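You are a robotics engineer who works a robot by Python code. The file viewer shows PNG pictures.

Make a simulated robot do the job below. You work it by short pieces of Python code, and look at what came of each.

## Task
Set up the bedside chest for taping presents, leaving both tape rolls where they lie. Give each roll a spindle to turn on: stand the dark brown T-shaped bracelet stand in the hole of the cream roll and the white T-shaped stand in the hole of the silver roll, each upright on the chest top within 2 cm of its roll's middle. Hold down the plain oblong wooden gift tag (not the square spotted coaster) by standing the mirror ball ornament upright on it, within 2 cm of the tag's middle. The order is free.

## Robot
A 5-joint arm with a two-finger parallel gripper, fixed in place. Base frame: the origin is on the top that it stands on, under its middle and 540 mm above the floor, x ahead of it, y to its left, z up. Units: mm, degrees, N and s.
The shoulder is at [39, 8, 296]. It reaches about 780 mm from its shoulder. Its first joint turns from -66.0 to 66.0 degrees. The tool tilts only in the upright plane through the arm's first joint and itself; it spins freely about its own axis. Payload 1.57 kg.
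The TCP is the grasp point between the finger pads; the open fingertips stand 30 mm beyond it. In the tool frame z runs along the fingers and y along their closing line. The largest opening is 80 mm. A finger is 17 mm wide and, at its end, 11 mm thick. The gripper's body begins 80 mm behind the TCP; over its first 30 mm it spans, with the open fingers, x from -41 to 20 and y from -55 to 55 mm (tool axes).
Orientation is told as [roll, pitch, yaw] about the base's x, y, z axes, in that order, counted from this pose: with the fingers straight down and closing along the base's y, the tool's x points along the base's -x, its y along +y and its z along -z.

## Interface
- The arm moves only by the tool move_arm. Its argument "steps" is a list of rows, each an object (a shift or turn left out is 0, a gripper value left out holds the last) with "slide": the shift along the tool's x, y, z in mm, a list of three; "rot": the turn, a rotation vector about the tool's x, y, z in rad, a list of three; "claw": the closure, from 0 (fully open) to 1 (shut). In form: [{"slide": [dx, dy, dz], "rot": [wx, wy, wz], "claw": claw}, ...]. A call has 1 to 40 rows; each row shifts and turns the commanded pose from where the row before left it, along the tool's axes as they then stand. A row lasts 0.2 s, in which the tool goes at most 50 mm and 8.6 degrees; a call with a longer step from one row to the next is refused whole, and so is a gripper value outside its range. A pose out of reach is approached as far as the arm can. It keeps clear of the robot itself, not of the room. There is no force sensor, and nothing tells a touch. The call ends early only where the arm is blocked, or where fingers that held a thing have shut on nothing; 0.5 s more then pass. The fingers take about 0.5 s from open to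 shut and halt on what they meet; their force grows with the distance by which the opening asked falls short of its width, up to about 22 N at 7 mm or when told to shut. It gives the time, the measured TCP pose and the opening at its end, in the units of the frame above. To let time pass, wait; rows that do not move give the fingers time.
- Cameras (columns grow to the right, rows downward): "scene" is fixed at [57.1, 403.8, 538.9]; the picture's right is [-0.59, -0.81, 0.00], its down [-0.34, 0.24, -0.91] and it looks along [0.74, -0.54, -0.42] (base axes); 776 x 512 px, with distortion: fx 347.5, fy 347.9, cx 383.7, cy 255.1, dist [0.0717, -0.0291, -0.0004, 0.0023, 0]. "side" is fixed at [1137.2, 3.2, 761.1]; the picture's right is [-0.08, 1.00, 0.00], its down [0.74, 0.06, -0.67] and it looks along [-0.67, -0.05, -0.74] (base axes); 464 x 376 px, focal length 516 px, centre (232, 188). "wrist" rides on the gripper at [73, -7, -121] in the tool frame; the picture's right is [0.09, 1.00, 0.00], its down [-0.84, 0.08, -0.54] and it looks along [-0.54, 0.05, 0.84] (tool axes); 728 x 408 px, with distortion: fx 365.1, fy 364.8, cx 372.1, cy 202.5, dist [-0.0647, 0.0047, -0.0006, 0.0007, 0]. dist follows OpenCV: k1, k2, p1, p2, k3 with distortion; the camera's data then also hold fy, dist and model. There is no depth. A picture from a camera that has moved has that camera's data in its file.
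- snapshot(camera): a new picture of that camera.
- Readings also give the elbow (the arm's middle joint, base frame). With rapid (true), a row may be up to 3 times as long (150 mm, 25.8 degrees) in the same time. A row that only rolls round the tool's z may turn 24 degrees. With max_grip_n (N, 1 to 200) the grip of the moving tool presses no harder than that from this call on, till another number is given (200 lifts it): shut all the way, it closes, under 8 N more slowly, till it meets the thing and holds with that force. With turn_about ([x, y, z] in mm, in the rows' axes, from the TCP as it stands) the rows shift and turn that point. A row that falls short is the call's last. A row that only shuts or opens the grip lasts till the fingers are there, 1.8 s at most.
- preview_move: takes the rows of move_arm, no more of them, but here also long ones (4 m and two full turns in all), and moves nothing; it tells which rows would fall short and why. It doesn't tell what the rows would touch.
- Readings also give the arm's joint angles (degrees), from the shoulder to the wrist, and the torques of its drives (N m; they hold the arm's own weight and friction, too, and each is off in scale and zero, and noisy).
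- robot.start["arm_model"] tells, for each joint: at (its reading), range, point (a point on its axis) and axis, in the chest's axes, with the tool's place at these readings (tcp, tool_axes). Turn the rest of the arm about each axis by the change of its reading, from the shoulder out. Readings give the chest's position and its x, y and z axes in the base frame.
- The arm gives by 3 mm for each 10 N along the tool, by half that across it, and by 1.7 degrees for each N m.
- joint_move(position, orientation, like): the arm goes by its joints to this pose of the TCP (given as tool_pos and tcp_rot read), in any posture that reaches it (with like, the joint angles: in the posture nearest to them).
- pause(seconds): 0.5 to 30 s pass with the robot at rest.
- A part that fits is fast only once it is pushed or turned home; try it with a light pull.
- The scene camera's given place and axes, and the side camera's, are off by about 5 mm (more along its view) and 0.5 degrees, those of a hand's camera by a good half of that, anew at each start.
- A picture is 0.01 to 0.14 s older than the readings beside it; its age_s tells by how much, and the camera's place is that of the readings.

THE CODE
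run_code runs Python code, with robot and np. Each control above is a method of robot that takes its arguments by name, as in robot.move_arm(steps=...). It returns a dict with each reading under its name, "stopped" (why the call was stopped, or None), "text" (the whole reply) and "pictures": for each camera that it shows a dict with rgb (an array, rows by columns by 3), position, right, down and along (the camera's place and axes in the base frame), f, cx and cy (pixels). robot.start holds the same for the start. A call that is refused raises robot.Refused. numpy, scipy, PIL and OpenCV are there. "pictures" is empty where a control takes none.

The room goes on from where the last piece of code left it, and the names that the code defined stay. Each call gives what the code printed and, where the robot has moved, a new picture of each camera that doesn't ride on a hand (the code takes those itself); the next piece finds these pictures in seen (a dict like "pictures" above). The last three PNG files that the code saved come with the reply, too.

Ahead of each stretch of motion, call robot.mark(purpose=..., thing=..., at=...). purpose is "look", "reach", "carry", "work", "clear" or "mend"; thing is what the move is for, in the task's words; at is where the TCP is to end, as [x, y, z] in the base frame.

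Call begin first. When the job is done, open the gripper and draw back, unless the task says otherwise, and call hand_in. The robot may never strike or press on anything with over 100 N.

Request:
begin()

```text
The code runs in /workdir/runs/start0.
time_s: 0.0
tool_pos: [400.8, 83.1, 240.6]
tcp_rot: [0.1, -0.1, 0.0]
gripper_width: 80.1
joint angles: [-11.9, 12.5, 0.0, 98.5, 0.0, 68.9, 11.8]
joint torques: [0.33, -5.39, 0.35, -4.47, -0.02, 0.04, 0.01]
elbow: [113.5, 25.7, 543.1]
chest position: [-0.2, 0.2, 295.0]
chest axes: [[1.0, 0.0002, 0.0], [-0.0002, 1.0, 0.0], [0.0, 0.0, 1.0]]
at 0 s; pictures: scene, side
```

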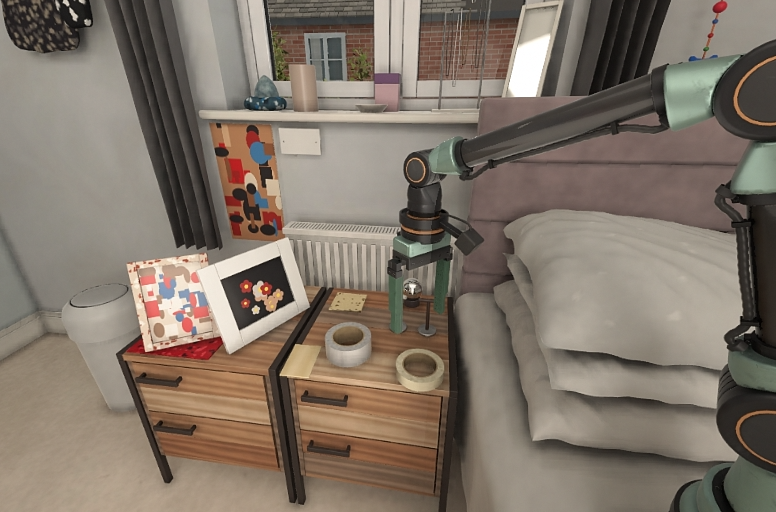

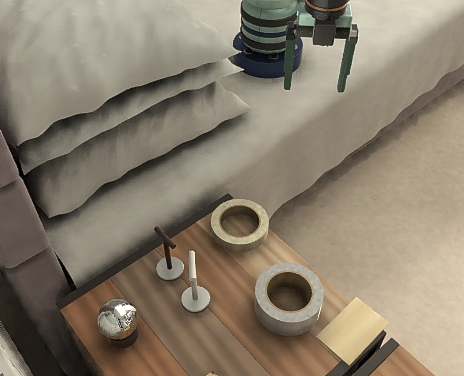

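```python
import json
from PIL import Image
print({k:v for k,v in robot.start.items() if k!='pictures'})
P={}
for c in ['scene','side','wrist']:
    r=robot.snapshot(camera=c)
    p=r['pictures'][c]; P[c]=p
    print(c,{k:v for k,v in p.items() if k!='rgb'})
def crop(p,box,s,name):
    im=Image.fromarray(p['rgb']).crop(box); im=im.resize((im.width*s,im.height*s),Image.LANCZOS); im.save(name)
crop(P['scene'],(270,250,470,410),6,'a.png')
crop(P['side'],(50,180,420,376),4,'b.png')
crop(P['wrist'],(0,0,728,408),2,'c.png')
```

```text
{'stopped': None, 'text': 'time_s: 0.0\ntool_pos: [400.8, 83.1, 240.6]\ntcp_rot: [0.1, -0.1, 0.0]\ngripper_width: 80.1\njoint angles: [-11.9, 12.5, 0.0, 98.5, 0.0, 68.9, 11.8]\njoint torques: [0.33, -5.39, 0.35, -4.47, -0.02, 0.04, 0.01]\nelbow: [113.5, 25.7, 543.1]\nchest position: [-0.2, 0.2, 295.0]\nchest axes: [[1.0, 0.0002, 0.0], [-0.0002, 1.0, 0.0], [0.0, 0.0, 1.0]]', 'time_s': 0.0, 'tool_pos': [400.8, 83.1, 240.6], 'tcp_rot': [0.1, -0.1, 0.0], 'gripper_width': 80.1, 'joint angles': [-11.9, 12.5, 0.0, 98.5, 0.0, 68.9, 11.8], 'joint torques': [0.33, -5.39, 0.35, -4.47, -0.02, 0.04, 0.01], 'elbow': [113.5, 25.7, 543.1], 'chest position': [-0.2, 0.2, 295.0], 'chest axes': [[1.0, 0.0002, 0.0], [-0.0002, 1.0, 0.0], [0.0, 0.0, 1.0]], 'arm_model': {'at': [-11.86, 12.53, 0.0, 98.54, 0.0, 68.94, 11.85], 'range': [[-64.0, 64.0], [-84.0, 118.0], [0.0, 0.0], [2.0, 147.0], [0.0, 0.0], [-107.0, 124.0], [-172.0, 172.0]], 'point': [[0.0, 0.0, -106.0], [39.1, 8.2, 0.0], [55.6, 11.7, 75.5], [116.6, 24.5, 246.3], [213.4, 44.8, 233.8], [401.2, 84.3, 159.8], [401.2, 84.3, 99.8]], 'axis': [[0.0, 0.0, -1.0], [-0.2056, 0.9786, 0.0], [0.0, 0.0, 0.0], [-0.2056, 0.9786, 0.0], [0.0, 0.0, 0.0], [-0.2056, 0.9786, 0.0], [-0.0002, 0.0, -1.0]], 'slides': [False, False, False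, False, False, False, False], 'tcp': [401.1, 84.3, -55.2], 'tool_axes': [[-1.0, -0.0003, 0.0002], [-0.0003, 1.0, 0.0], [-0.0002, 0.0, -1.0]]}}
scene {'position': array([ 57.1, 403.8, 538.9]), 'right': array([-0.5886, -0.8084,  0.    ]), 'down': array([-0.3358,  0.2445, -0.9097]), 'along': array([ 0.7354, -0.5355, -0.4154]), 'f': 347.5, 'cx': 383.7, 'cy': 255.1, 'fy': 347.9, 'dist': array([ 0.0717, -0.0291, -0.0004,  0.0023,  0.    ]), 'model': 'radial', 'age_s': 0.119}
side {'position': array([1137.2,    3.2,  761.1]), 'right': array([-0.0769,  0.997 ,  0.    ]), 'down': array([ 0.7361,  0.0567, -0.6745]), 'along': array([-0.6725, -0.0518, -0.7382]), 'f': 516.5, 'cx': 232.0, 'cy': 188.0, 'age_s': 0.113}
wrist {'position': array([327.9,  77.2, 362. ]), 'right': array([-9.310e-02,  9.956e-01,  7.000e-04]), 'down': array([0.8369, 0.0779, 0.5418]), 'along': array([ 0.5394,  0.051 , -0.8405]), 'f': 365.1, 'cx': 372.1, 'cy': 202.5, 'fy': 364.8, 'dist': array([-0.0647,  0.0047, -0.0006,  0.0007,  0.    ]), 'model': 'radial', 'age_s': 0.124}
at 0 s; pictures: a.png, b.png, c.png
```

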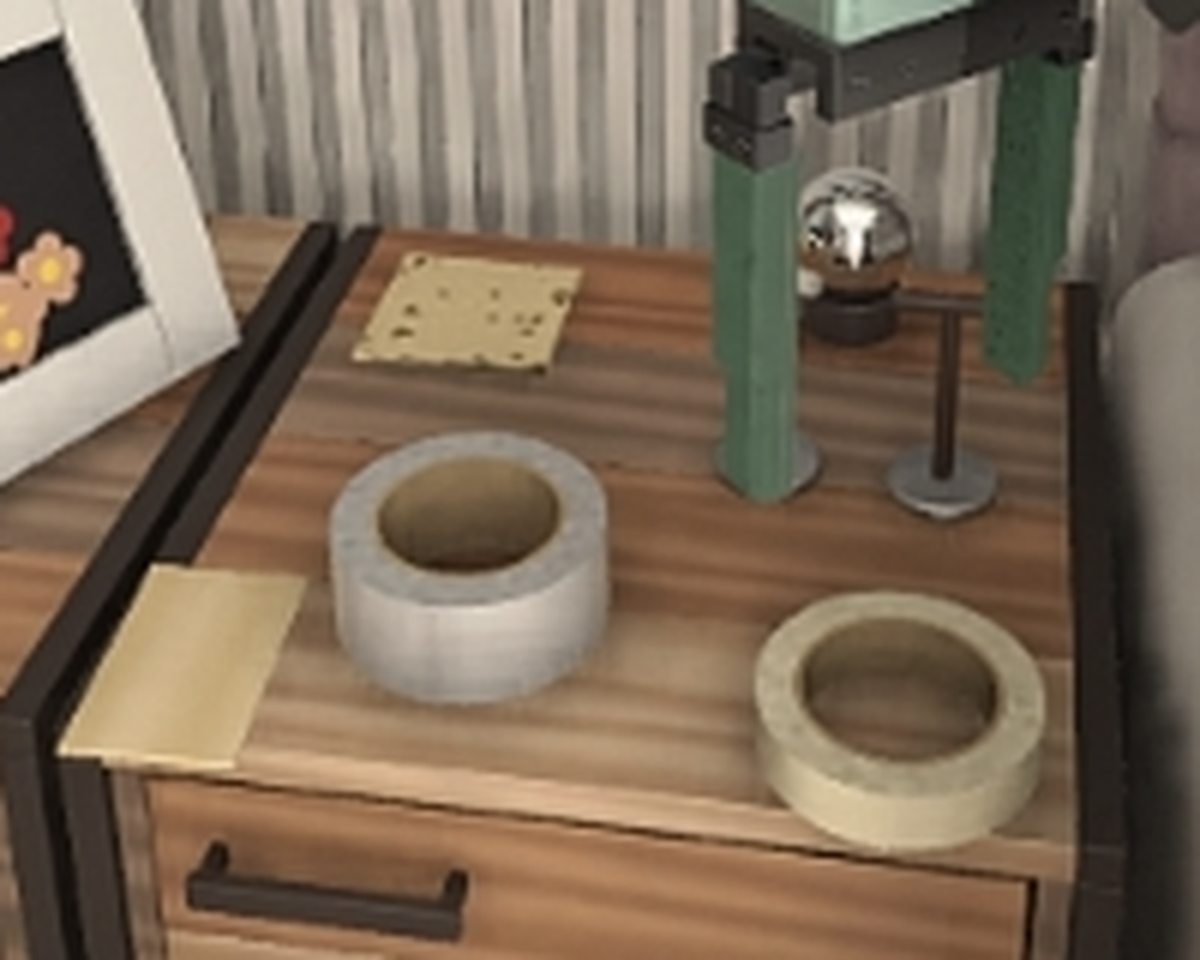

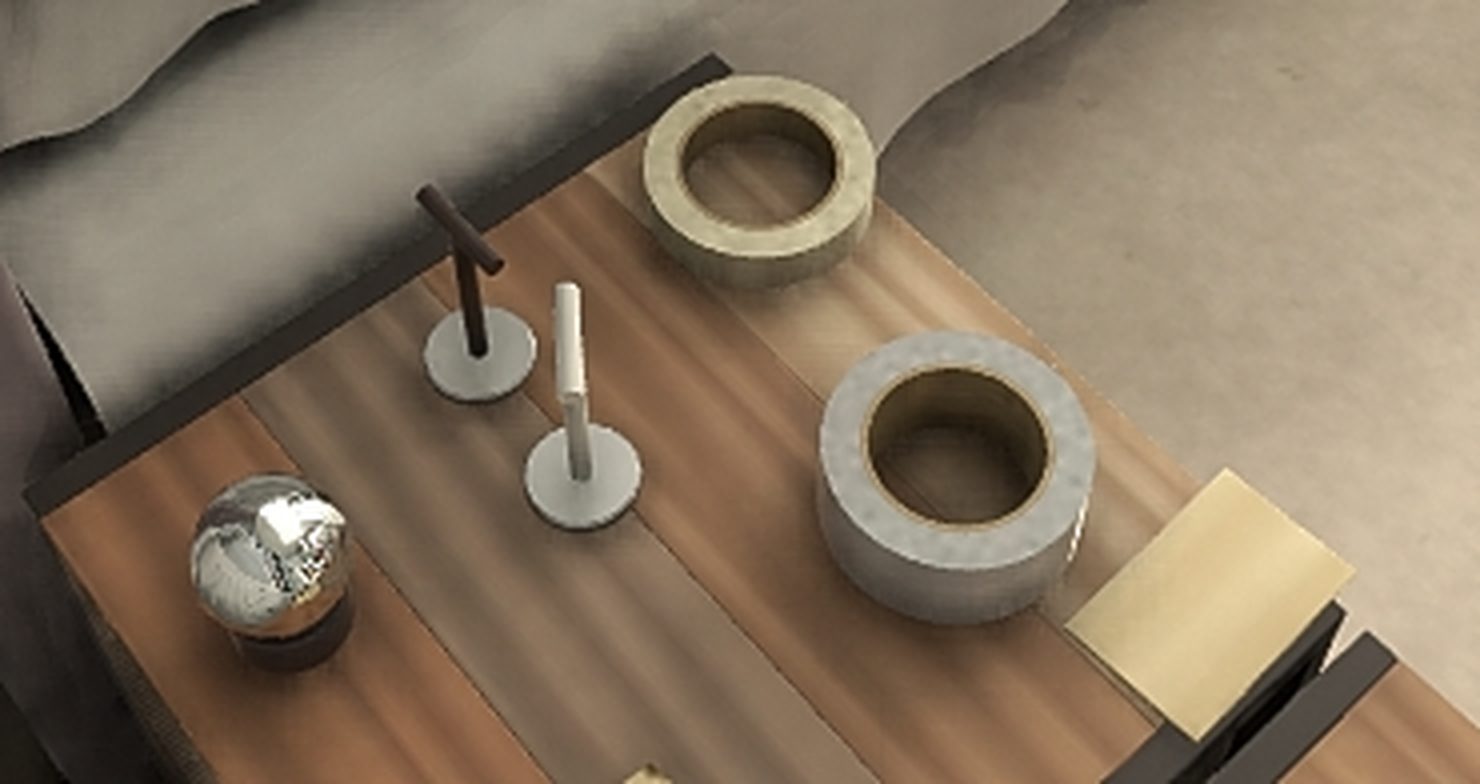

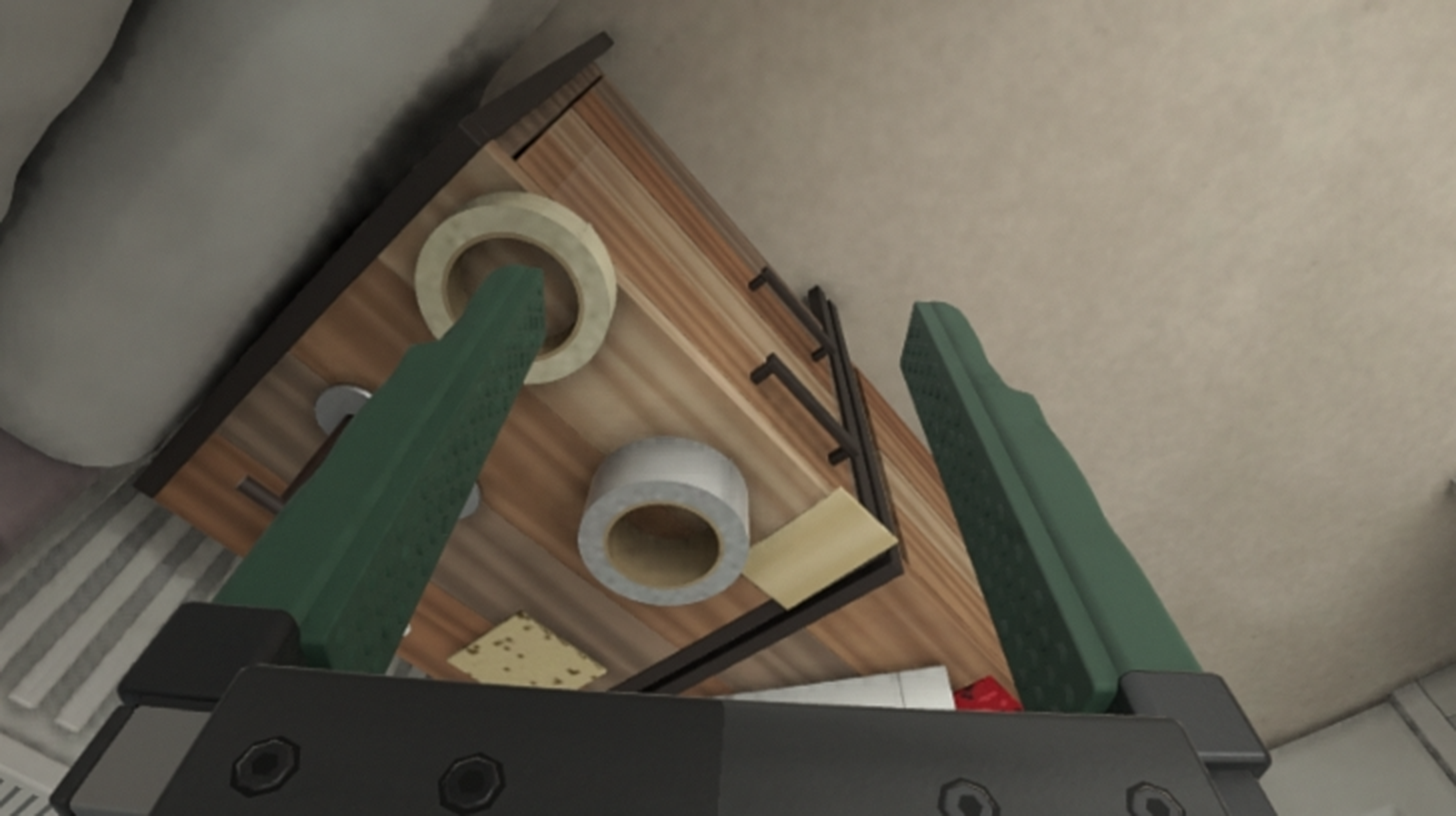

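```python
import cv2
def Kof(p): return np.array([[p['f'],0,p['cx']],[0,p.get('fy',p['f']),p['cy']],[0,0,1.]])
def Rof(p):
    R=np.array([p['right'],p['down'],p['along']]); U,_,Vt=np.linalg.svd(R); return U@Vt
def Dof(p): return np.array(p.get('dist',np.zeros(5)),float)
def ray(p,uv):
    n=cv2.undistortPoints(np.array([[uv]],float),Kof(p),Dof(p))[0,0]
    d=Rof(p).T@np.array([n[0],n[1],1]); return np.array(p['position'],float),d/np.linalg.norm(d)
def proj(p,X):
    X=np.atleast_2d(np.array(X,float)); Xc=(X-np.array(p['position']))@Rof(p).T
    return cv2.projectPoints(Xc,np.zeros(3),np.zeros(3),Kof(p),Dof(p))[0][:,0]
def tri(obs):
    A=np.zeros((3,3));b=np.zeros(3);rs=[ray(p,uv) for p,uv in obs]
    for o,d in rs:
        M=np.eye(3)-np.outer(d,d);A+=M;b+=M@o
    X=np.linalg.solve(A,b)
    return X.round(1),[round(float(np.linalg.norm(np.cross(X-o,d))),1) for o,d in rs]
def onz(p,uv,z):
    o,d=ray(p,uv); return (o+d*(z-o[2])/d[2]).round(1)
sc=lambda x,y:(P['scene'],(270+(x+.5)/6-.5,250+(y+.5)/6-.5))
si=lambda x,y:(P['side'],(50+(x+.5)/4-.5,180+(y+.5)/4-.5))
wr=lambda x,y:(P['wrist'],((x+.5)/2-.5,(y+.5)/2-.5))
pts={
'tagA':[sc(57,753),si(1355,571),wr(897,541)],
'tagB':[sc(236,765),si(1226,468),wr(840,488)],
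'tagC':[sc(307,577),si(1066,627)],
'tagD':[sc(153,565),si(1196,741),wr(788,609)],
'silver_top':[sc(469,515),si(957,446),wr(663,544)],
'cream_top':[sc(900,690),si(760,163),wr(513,293)],
'brown_base':[sc(943,480),si(480,353)],
'white_base':[sc(768,460),si(583,475)],
'ball':[sc(856,227),si(270,555)],
'brown_top':[sc(952,303),si(460,228)],
'coaster_corner':[sc(549,373),si(650,765),wr(522,611)],
'chest corner back':[sc(1093,286),si(22,492),wr(135,484)],
'chest corner front':[sc(1120,850),si(714,53),wr(460,124)],
}
for k,v in pts.items(): print(k,tri(v))
```

```text
tagA (array([696.1, 232.3, -41.8]), [2.4, 3.6, 5.4])
tagB (array([649.6, 181.2, -41.9]), [1.8, 4.2, 5.5])
tagC (array([729.5, 112.7, -41.4]), [0.3, 0.3])
tagD (array([776.4, 159.7, -40.7]), [2.6, 3.1, 5.3])
silver_top (array([674.2,  60.5,   2.4]), [3.2, 3.0, 5.8])
cream_top (array([510.4, -32.4, -19. ]), [4.2, 2.0, 5.9])
brown_base (array([ 617.2, -150.3,  -38.1]), [1.7, 1.7])
white_base (array([675.9, -95.6, -38.9]), [1.4, 1.4])
ball (array([ 750.3, -209.6,   11. ]), [1.3, 1.3])
brown_top (array([ 617. , -150.1,   55.7]), [2.3, 2.3])
coaster_corner (array([801.1, -56.5, -42.3]), [2.4, 2.0, 4.1])
chest corner back (array([ 700.8, -340.6,  -43.5]), [6.4, 1.3, 5.1])
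chest corner front (array([422.8, -60.8, -40.3]), [5.0, 1.3, 5.3])
at 0 s; pictures: none, as the robot has not moved
```

```python
from scipy.spatial.transform import Rotation as Rot
from PIL import ImageDraw
R0=np.diag([-1.,1,-1])
def Rtool(rpy): return Rot.from_euler('xyz',rpy,degrees=True).as_matrix()@R0
def avgsnap(c,n=8):
    rs=[robot.snapshot(camera=c) for _ in range(n)]
    p=dict(rs[0]['pictures'][c]); p['rgb']=np.mean([r['pictures'][c]['rgb'].astype(float) for r in rs],0).round().astype(np.uint8); return p
for c in P: P[c]=avgsnap(c)
def view(p,box,s,name=None,lines=(),pts=(),gamma=1.0):
    a=(255*(p['rgb']/255.)**gamma).astype(np.uint8)
    im=Image.fromarray(a).crop(box); im=im.resize((im.width*s,im.height*s),Image.BICUBIC)
    d=ImageDraw.Draw(im)
    f=lambda uv:[((u+.5-box[0])*s-.5,(v+.5-box[1])*s-.5) for u,v in uv]
    for L in lines: d.line(f(proj(p,L)),fill=(255,0,0),width=1)
    for X in pts:
        (u,v),=f(proj(p,X)); d.ellipse([u-2,v-2,u+2,v+2],outline=(0,255,255))
    if name: im.save(name)
    return im
def fingerlines(pos,R,w):
    Ls=[]
    for s in(-1,1):
        for z in (30,0):
            Ls.append(np.array([[x,s*y,z] for x,y in[(-8.5,w/2),(8.5,w/2),(8.5,w/2+11),(-8.5,w/2+11),(-8.5,w/2)]])@R.T+pos)
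    return Ls
pos0=np.array(robot.start['tool_pos']);Rs=Rtool(robot.start['tcp_rot'])
FL=fingerlines(pos0,Rs,80)
view(P['scene'],(370,200,500,345),8,'a.png',FL,gamma=.7)
view(P['side'],(265,0,375,105),10,'b.png',FL,gamma=.7)
view(P['wrist'],(180,100,540,260),4,'c.png',FL,gamma=.7)
```

```text
at 0 s; pictures: a.png, b.png, c.png
```

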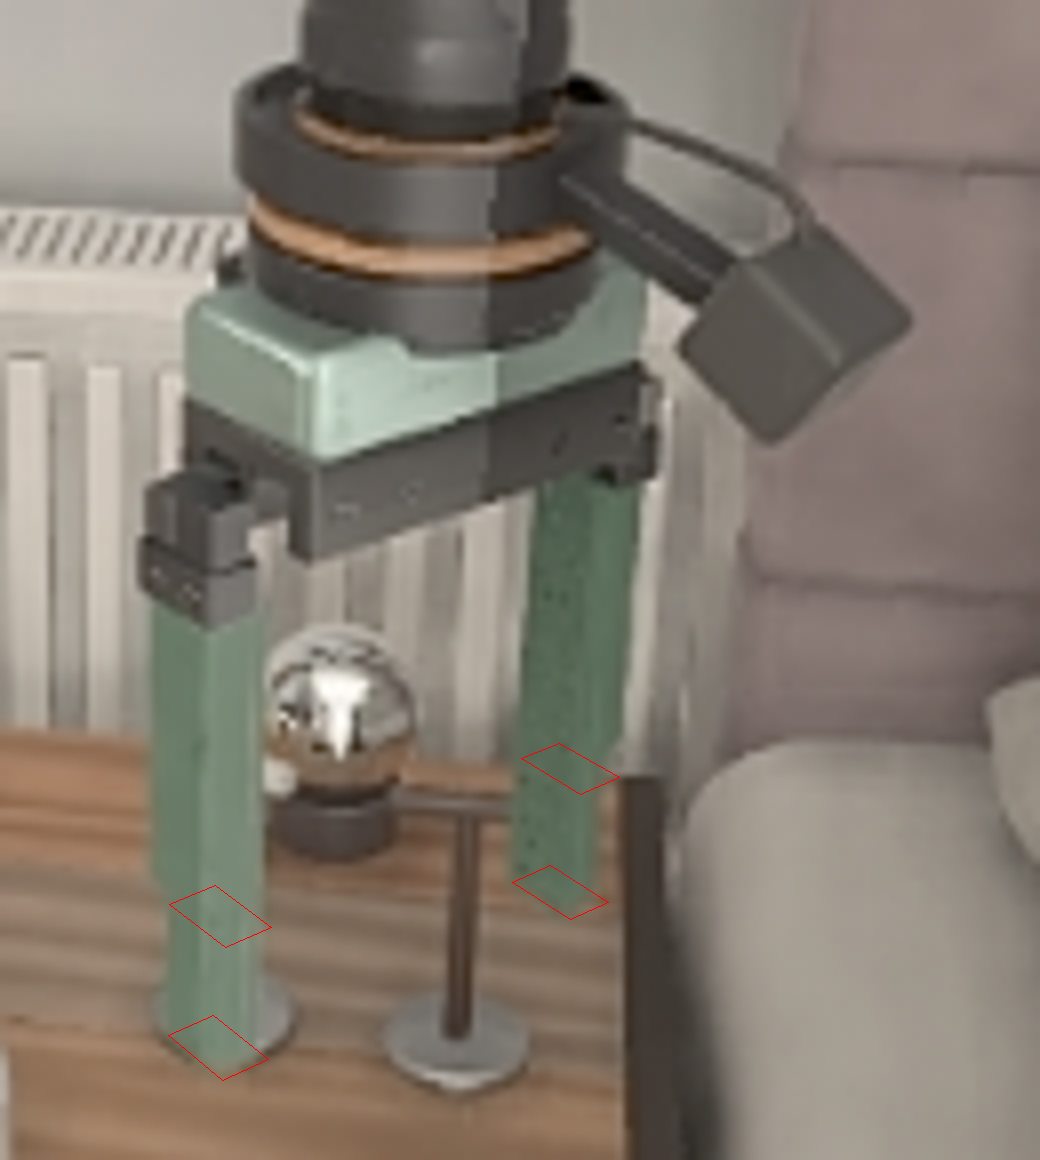

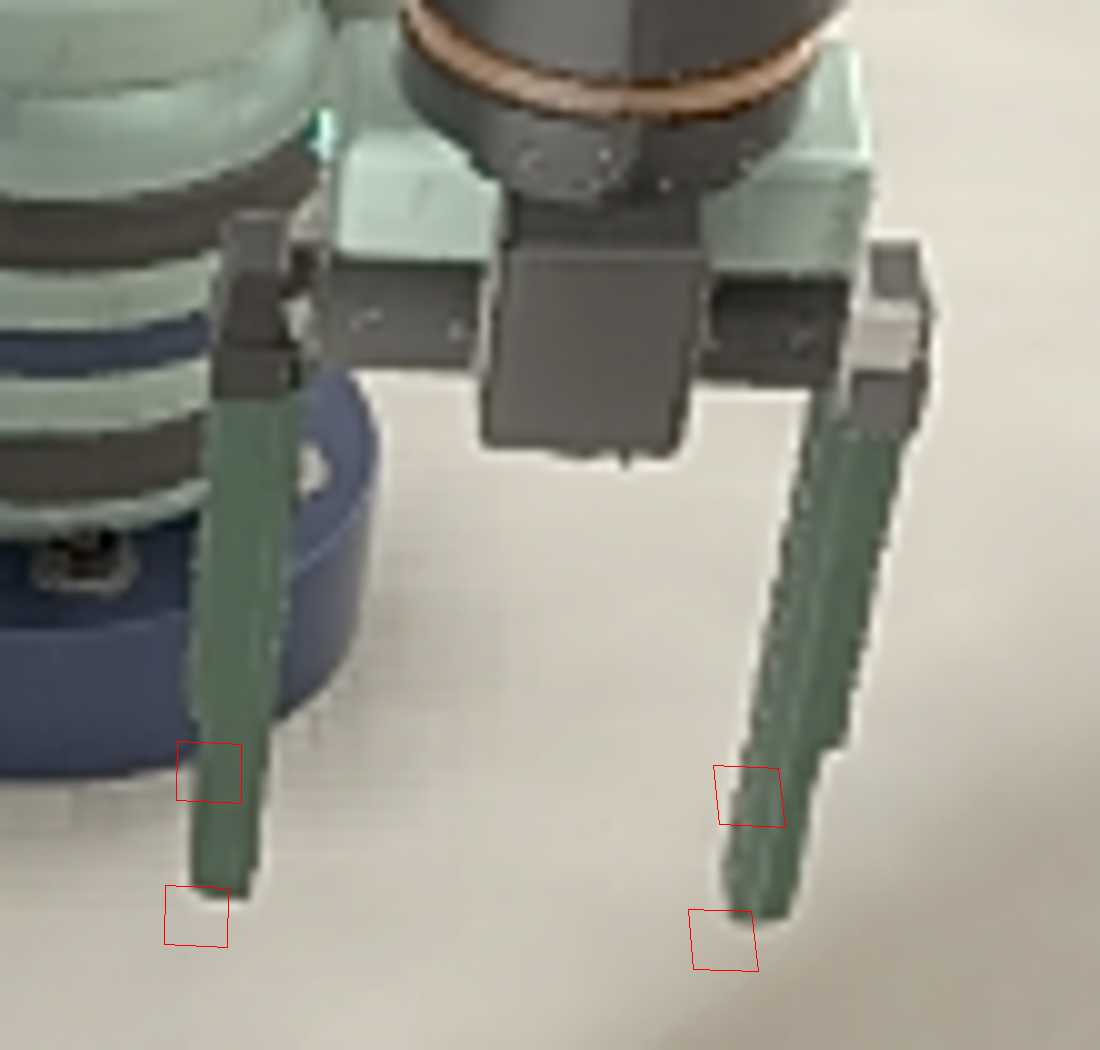

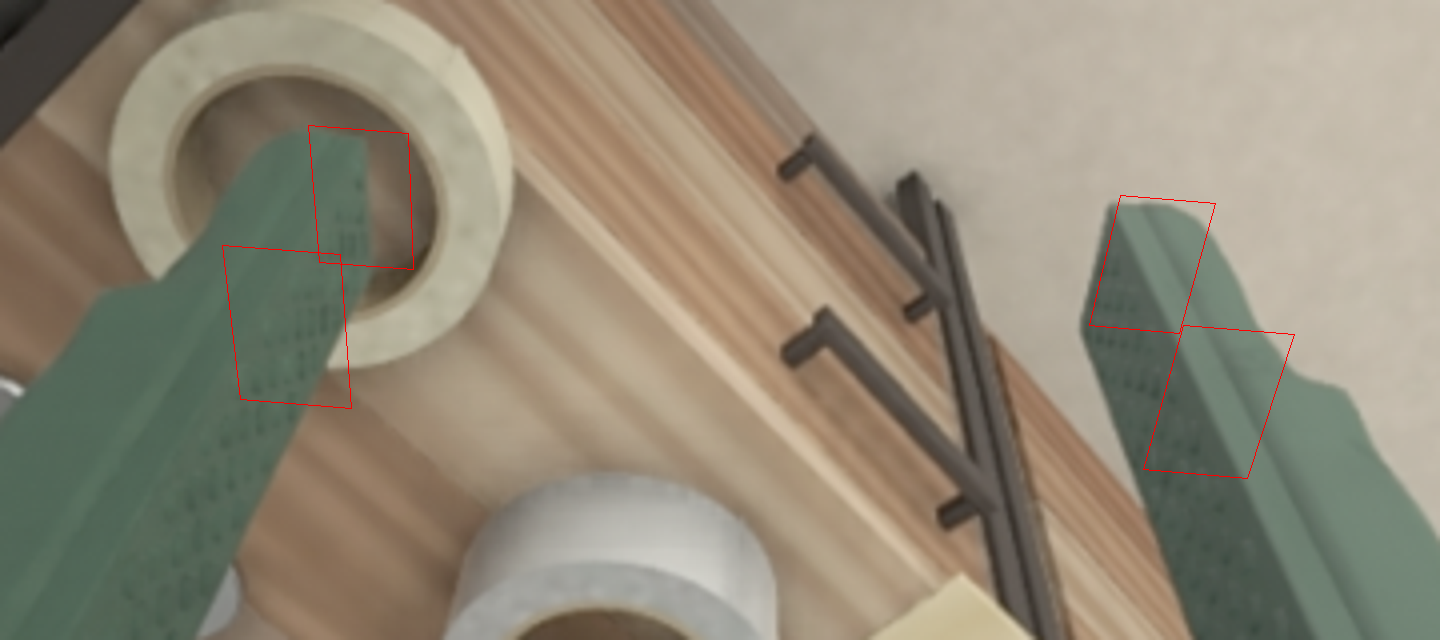

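```python
view(P['side'],(90,210,230,355),9,'a.png',gamma=.7)
view(P['side'],(200,185,410,376),7,'b.png',gamma=.7)
view(P['scene'],(275,275,465,400),8,'c.png',gamma=.7)
view(P['wrist'],(200,200,470,360),6,'d.png',gamma=.7)
```

```text
at 0 s; pictures: b.png, c.png, d.png
```

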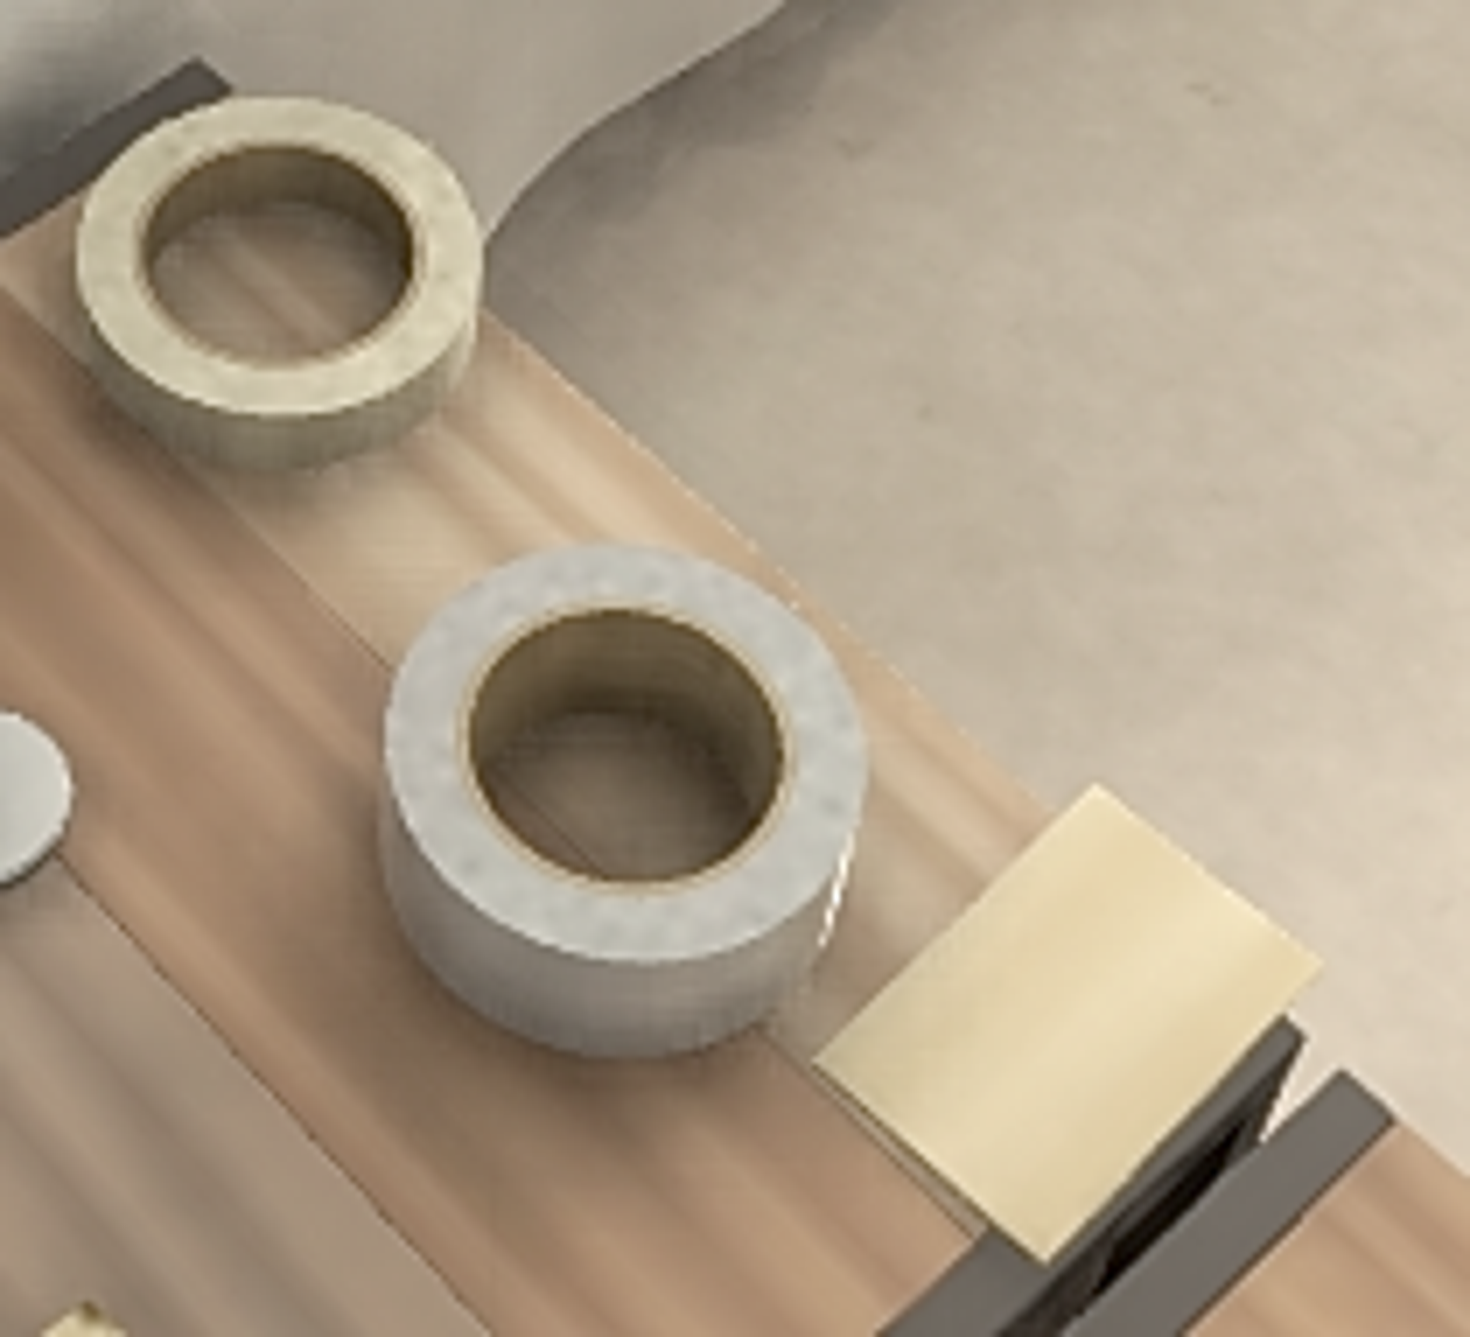

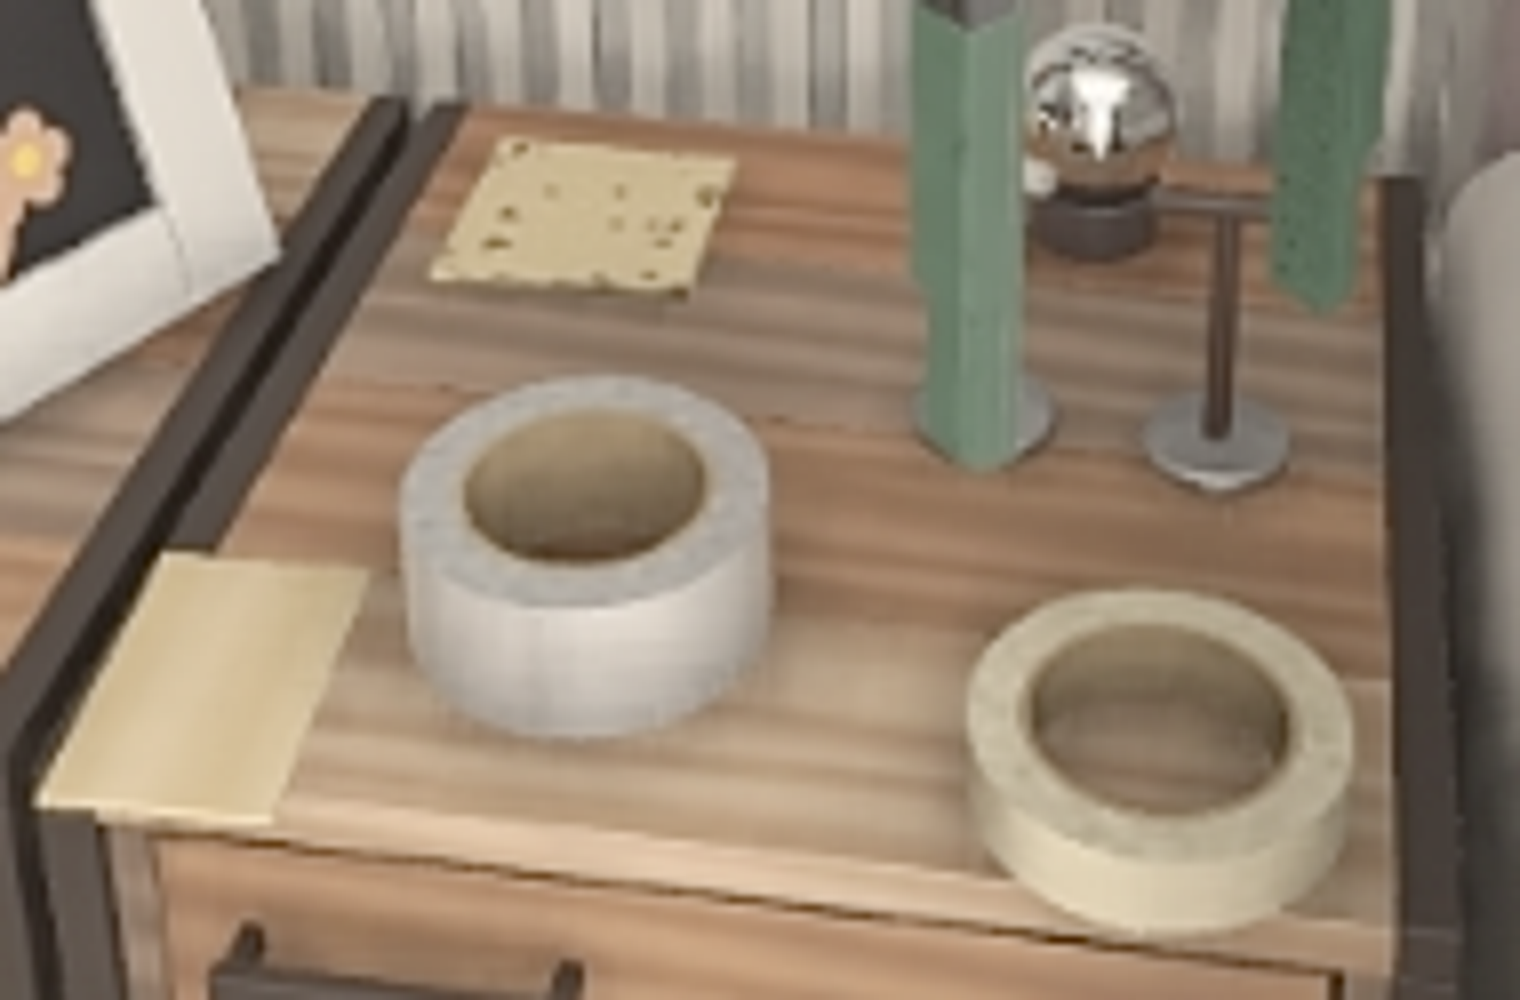

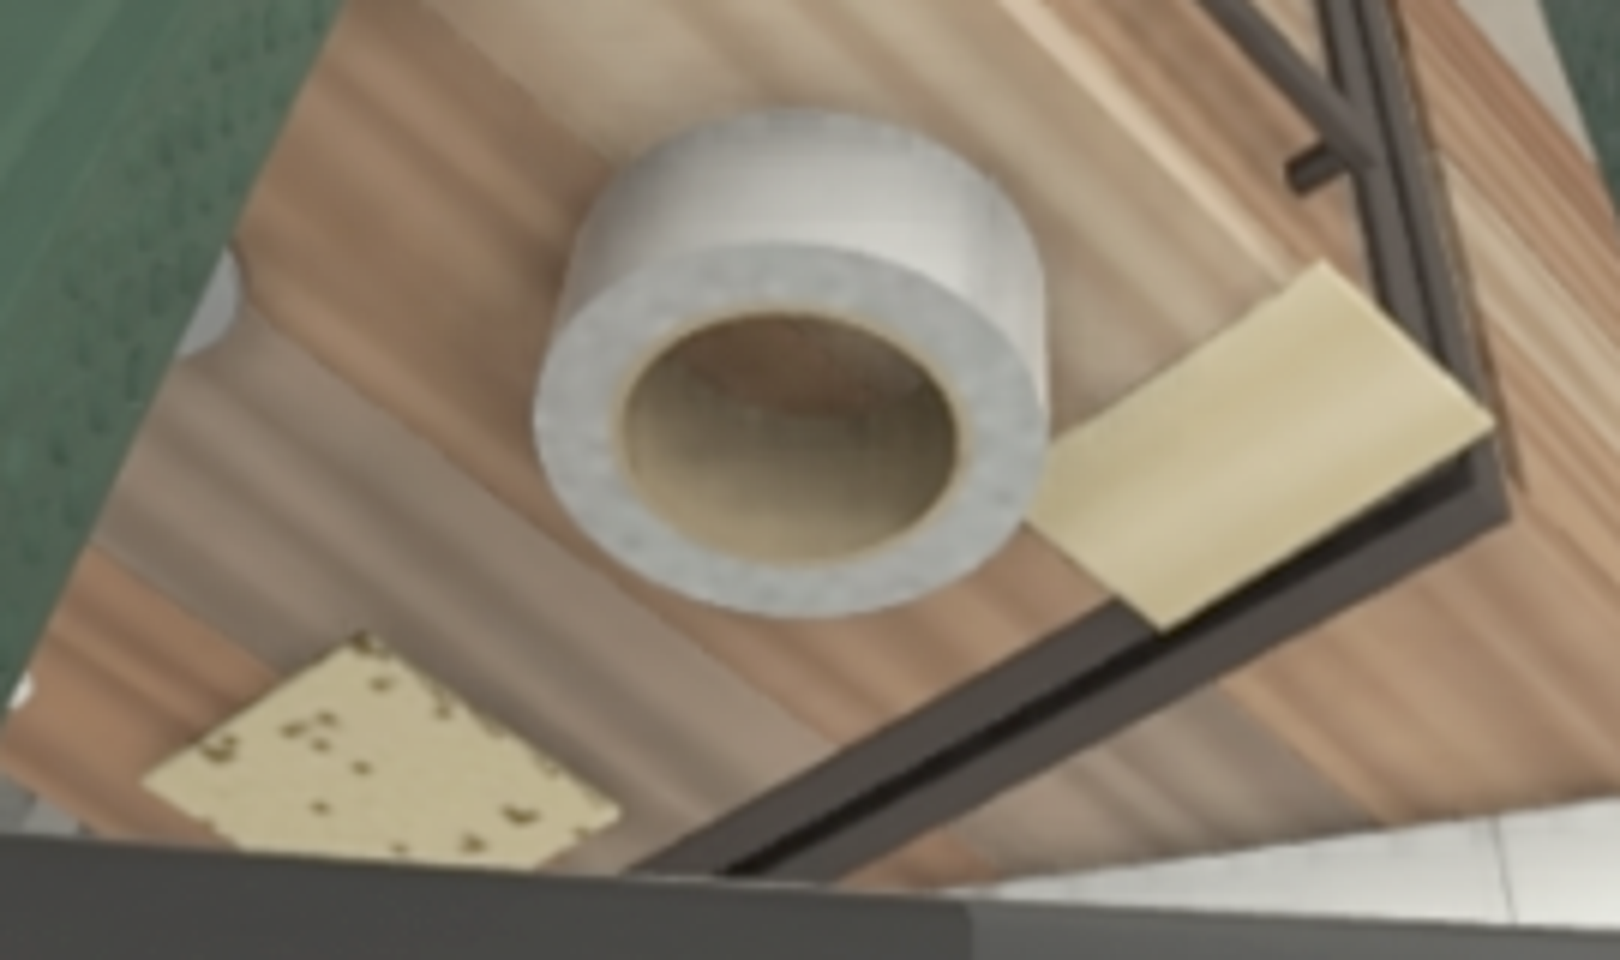

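View /workdir/runs/start0/a.png

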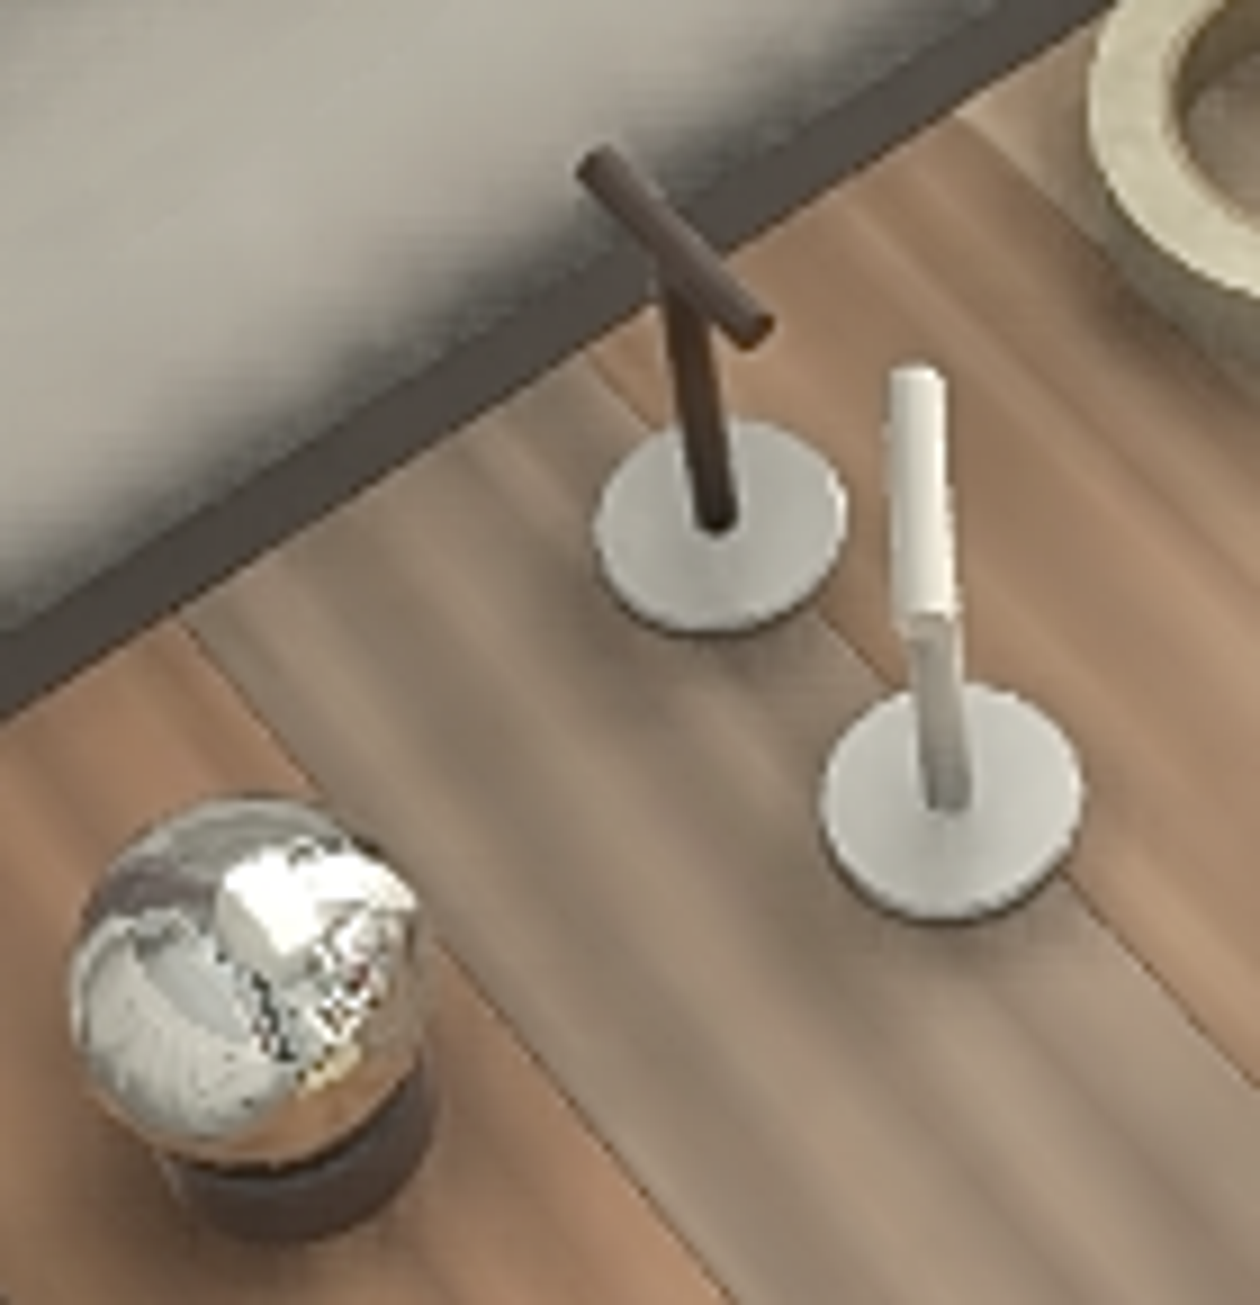

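```python
from scipy.optimize import least_squares
for c in P: P[c]['cam']=c
def mk(p,box,s): return lambda x,y:(p,np.array([box[0]+(x+.5)/s-.5,box[1]+(y+.5)/s-.5]))
sa=mk(P['side'],(90,210),9); sb=mk(P['side'],(200,185),7); s8=mk(P['scene'],(275,275),8); w6=mk(P['wrist'],(200,200),6)
sg=mk(P['scene'],(370,200),8); dg=mk(P['side'],(265,0),10); w4=mk(P['wrist'],(180,100),4)
V={}  # name -> (init, sigma)
def var(n,v,s=1e3): V[n]=(np.atleast_1d(np.array(v,float)),np.broadcast_to(np.array(s,float),np.atleast_1d(v).shape))
for c in('scene','side'): var('c_'+c,np.zeros(6),[3.5,3.5,7,.35,.35,.35])
var('c_wrist',np.zeros(6),[2,2,4,.2,.2,.2])
def corr(p,v):
    d=v['c_'+p['cam']]; R=Rof(p); q=dict(p); q['position']=np.array(p['position'])+R.T@d[:3]
    R2=Rot.from_rotvec(np.radians(d[3:])).as_matrix()@R
    if 'pv' in p and p['pv'] in v:
        e=v[p['pv']]; q['position']=q['position']+e[:3]; R2=R2@Rot.from_rotvec(np.radians(e[3:])).as_matrix()
    q['right'],q['down'],q['along']=R2; return q
OB=[]
def pt(name,f,obs,s=.4):
    for p,uv in obs: OB.append((name,p,lambda q,v,f=f,uv=uv,s=s:(proj(q,f(v))[0]-uv)/s))
def rays(q,uv):
    n=cv2.undistortPoints(np.array(uv,float)[:,None],Kof(q),Dof(q))[:,0]; d=np.c_[n,np.ones(len(n))]@Rof(q); return d/np.linalg.norm(d,axis=1)[:,None]
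def circ(name,f,m,xy,s=.5):
    p=m(0,0)[0]; uv=np.array([m(*a)[1] for a in xy])
    def g(q,v):
        cx,cy,z,r=f(v); d=rays(q,uv); t=(z-q['position'][2])/d[:,2]; X=q['position']+d*t[:,None]
        a=np.arctan2(X[:,1]-cy,X[:,0]-cx); C=lambda a:proj(q,np.c_[cx+r*np.cos(a),cy+r*np.sin(a),z+0*a])
        u=C(a); T=C(a+.01)-u; T/=np.linalg.norm(T,axis=1)[:,None]; e=uv-u
        return (e[:,0]*T[:,1]-e[:,1]*T[:,0])/s
    OB.append((name,p,g))
def sph(name,f,m,xy,s=.5):
    p=m(0,0)[0]; uv=np.array([m(*a)[1] for a in xy])
    def g(q,v):
        c=np.array(f(v)); d=rays(q,uv); w=c[:3]-q['position']
        return (np.linalg.norm(np.cross(d,w),axis=1)-c[3])/np.linalg.norm(w)*q['f']/s
    OB.append((name,p,g))
var('zt',-43); var('ttag',2,1); var('tb',4,1.5); var('hw',40,1); var('tip',29.5,1)
zt=lambda v:v['zt'][0]
def flat(n,obs,dz=lambda v:0,s=.4):
    var(n,tri(obs)[0][:2]); pt(n,lambda v:[*v[n],zt(v)+dz(v)],obs,s)
def free(n,obs,s=.4):
    var(n,tri(obs)[0]); pt(n,lambda v:v[n],obs,s)
tt=lambda v:v['ttag'][0]
flat('tagA',[s8(31,805),sb(1325,964),w6(1497,424)],tt)
flat('tagB',[s8(271,821),sb(1096,782),w6(1322,260)],tt)
flat('tagC',[s8(370,569),sb(813,1061)],tt)
flat('tagD',[s8(163,551),sb(1044,1263),w6(1163,632)],tt)
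var('tco',3,2); tc=lambda v:v['tco'][0]
flat('co1',[s8(691,296),sb(86,1302),w6(361,630)],tc,.6)
flat('co2',[s8(428,280),w6(625,812)],tc,.5)
flat('co3',[s8(738,158),w6(140,781)],tc,.5)
flat('k1',[s8(1422,178),si(22,492),wr(135,484)],s=.7)
flat('k2',[s8(1458,935),sb(197,57),wr(460,124)],s=.7)
flat('k3',[s8(1378,176),si(40,519),wr(156,499)],s=.7)
free('k4',[sb(1394,1118),w6(1510,518)],s=.6)
free('fr',[s8(280,257),wr(946,667)],s=.8)
var('silver',[674,60,2,38,57]); var('cream',[510,-32,-19,38,57])
ci=lambda n:(lambda v:v[n][[0,1,2,3]]); co=lambda n:(lambda v:v[n][[0,1,2,4]]); cb=lambda n:(lambda v:[v[n][0],v[n][1],zt(v),v[n][4]])
circ('si',ci('silver'),sb,[(469,740),(785,750),(620,609),(632,884)])
circ('so',co('silver'),sb,[(386,745),(868,760),(620,543),(640,961)])
circ('sb',cb('silver'),sb,[(625,1059)])
circ('si',ci('silver'),s8,[(464,494),(707,479),(595,412),(575,562)])
circ('so',co('silver'),s8,[(400,505),(769,480),(600,375),(570,606)])
circ('sb',cb('silver'),s8,[(575,739)])
circ('si',ci('silver'),w6,[(623,432),(959,440),(787,311),(797,563)])
circ('so',co('silver'),w6,[(535,422),(1051,432),(785,241),(803,619)])
circ('sb',cb('silver'),w6,[(805,107)])
circ('ci',ci('cream'),sb,[(144,258),(416,250),(282,146),(276,361)])
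circ('co',co('cream'),sb,[(77,260),(484,250),(284,96),(276,414)])
circ('ci',ci('cream'),s8,[(1031,715),(1291,722),(1155,622),(1165,815)])
circ('co',co('cream'),s8,[(967,718),(1354,730),(1153,589),(1168,861)])
circ('cb',cb('cream'),s8,[(1165,936)])
circ('ci',ci('cream'),w4,[(174,175),(290,75),(438,215)],.8)
circ('co',co('cream'),w4,[(110,165),(280,9),(345,368)],.8)
var('brown',[617,-150,56,26]); var('white',[676,-96,56,26])
bs=lambda n:(lambda v:[v[n][0],v[n][1],zt(v)+v['tb'][0],v[n][3]])
circ('bb',bs('brown'),sa,[(594,535),(848,515),(740,421),(705,631)])
circ('bb',bs('brown'),s8,[(1144,437),(1290,440),(1218,482)])
pt('bb',lambda v:bs('brown')(v)[:3],[s8(1216,434),sa(717,519)],.6)
circ('wb',bs('white'),sa,[(821,808),(1083,792),(970,684),(942,918)])
circ('wb',bs('white'),s8,[(1056,412),(914,412)],.8)
var('bbar',[25,25]); var('wbar',[30,5])
bar=lambda n,b,s:(lambda v:[v[n][0]+s*v[b][0],v[n][1]+s*v[b][1],v[n][2]])
pt('bt',bar('brown','bbar',0),[s8(1229,204)],.5)
pt('bt',bar('brown','bbar',1),[sa(759,332)],.5); pt('bt',bar('brown','bbar',-1),[sa(592,161)],.5)
pt('wt',bar('white','wbar',1),[sa(928,622)],.6); pt('wt',bar('white','wbar',-1),[sa(915,378),s8(1043,180)],.6)
var('ball',[750,-210,11,32])
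sph('ball',lambda v:v['ball'],sa,[(68,1000),(255,792),(432,960),(230,1165)],.6)
sph('ball',lambda v:v['ball'],s8,[(1100,24),(1177,105),(1027,100)],.6)
def tp(pos,R,f): return lambda v:pos+R@np.array(f(v),float)
for sx,sy,o in[(1,-1,w4(367,134)),(-1,-1,w4(372,270)),(1,1,w4(1110,203)),(-1,1,w4(1080,331))]:
    pt('wf',tp(pos0,Rs,lambda v,sx=sx,sy=sy:[8.5*sx,v['hw'][0]*sy,v['tip'][0]]),[o],1.)
pt('sf',tp(pos0,Rs,lambda v:[-8,-v['hw'][0]-5,v['tip'][0]]),[dg(221,897)],.6)
pt('sf',tp(pos0,Rs,lambda v:[-8,v['hw'][0]+5,v['tip'][0]]),[dg(759,921)],.6)
pt('cf',tp(pos0,Rs,lambda v:[8,v['hw'][0]+10,v['tip'][0]]),[sg(222,1073)],.6)
pt('cf',tp(pos0,Rs,lambda v:[8.5,-v['hw'][0],v['tip'][0]]),[sg(566,916)],.6)
SOL={}
def solve(show=True):
    names=list(V); idx=np.cumsum([0]+[len(V[n][0]) for n in names])
    x00=np.concatenate([V[n][0] for n in names]); sg_=np.concatenate([V[n][1] for n in names])
    x0=np.concatenate([SOL.get(n,V[n][0]) for n in names])
    un=lambda x:{n:x[idx[i]:idx[i+1]] for i,n in enumerate(names)}
    def parts(x):
        v=un(x); Q={}
        out=[]
        for n,p,g in OB:
            if id(p) not in Q: Q[id(p)]=corr(p,v)
            out.append(np.atleast_1d(g(Q[id(p)],v)))
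        return out
    r=least_squares(lambda x:np.concatenate(parts(x)+[(x-x00)/sg_]),x0,loss='soft_l1',f_scale=2,diff_step=None)
    SOL.update(un(r.x)); sd=un(np.sqrt(np.diag(np.linalg.inv(r.jac.T@r.jac))))
    print('cost',r.cost,len(r.fun)-len(x0))
    for n in names:
        if show is True or n in show: print(n,SOL[n].round(2),'+-',sd[n].round(1))
    for (n,p,g),e in zip(OB,parts(r.x)):
        if abs(e).max()>2: print('  big',n,p['cam'],e.round(1))
np.set_printoptions(suppress=True)
solve()
```

```text
cost 45.98036449682449 164
c_scene [-1.22  0.39 -1.59 -0.02 -0.23  0.14] +- [1.8 1.8 3.6 0.1 0.2 0.2]
c_side [-2.07  3.06  2.95  0.24  0.15  0.06] +- [2.6 2.9 5.4 0.2 0.2 0.1]
c_wrist [ 2.44  0.    3.06 -0.12 -0.16  0.09] +- [0.5 0.7 1.5 0.1 0.1 0.1]
zt [-49.04] +- [2.3]
ttag [2.7] +- [0.7]
tb [6.18] +- [1.]
hw [40.78] +- [0.4]
tip [29.13] +- [1.]
tagA [698.08 232.69] +- [2.  1.4]
tagB [651.01 180.58] +- [1.8 1.1]
tagC [733.15 107.96] +- [2.3 1.2]
tagD [779.79 158.74] +- [2.5 1.2]
tco [1.75] +- [1.]
co1 [804.47 -58.61] +- [2.7 1.5]
co2 [874.3   13.11] +- [3.5 1.6]
co3 [ 877.06 -128.83] +- [3.6 2.1]
k1 [ 704.45 -345.1 ] +- [2.5 3. ]
k2 [424.64 -65.03] +- [1.  1.3]
k3 [ 717.16 -332.98] +- [2.5 2.9]
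k4 [734.81 244.88 -50.34] +- [2.3 1.6 2.6]
fr [581.41 191.09 160.93] +- [2.8 1.4 2.5]
silver [677.26  59.44  -0.83  37.78  57.57] +- [1.8 0.9 2.  0.4 0.4]
cream [515.1  -34.98 -23.7   37.8   55.99] +- [1.1 1.  2.1 0.4 0.5]
brown [ 620.82 -155.94   50.99   25.42] +- [1.8 1.7 2.  0.5]
white [ 680.09 -100.59   61.26   25.54] +- [2.  1.5 2.1 0.5]
bbar [18.61 19.06] +- [0.8 0.6]
wbar [25.35  4.35] +- [0.8 0.7]
ball [ 752.92 -214.3     5.18   31.57] +- [2.6 2.2 2.8 0.6]
  big tagD wrist [ 0.  -2.2]
  big fr scene [ 1.  12.1]
at 0 s; pictures: none, as the robot has not moved
```

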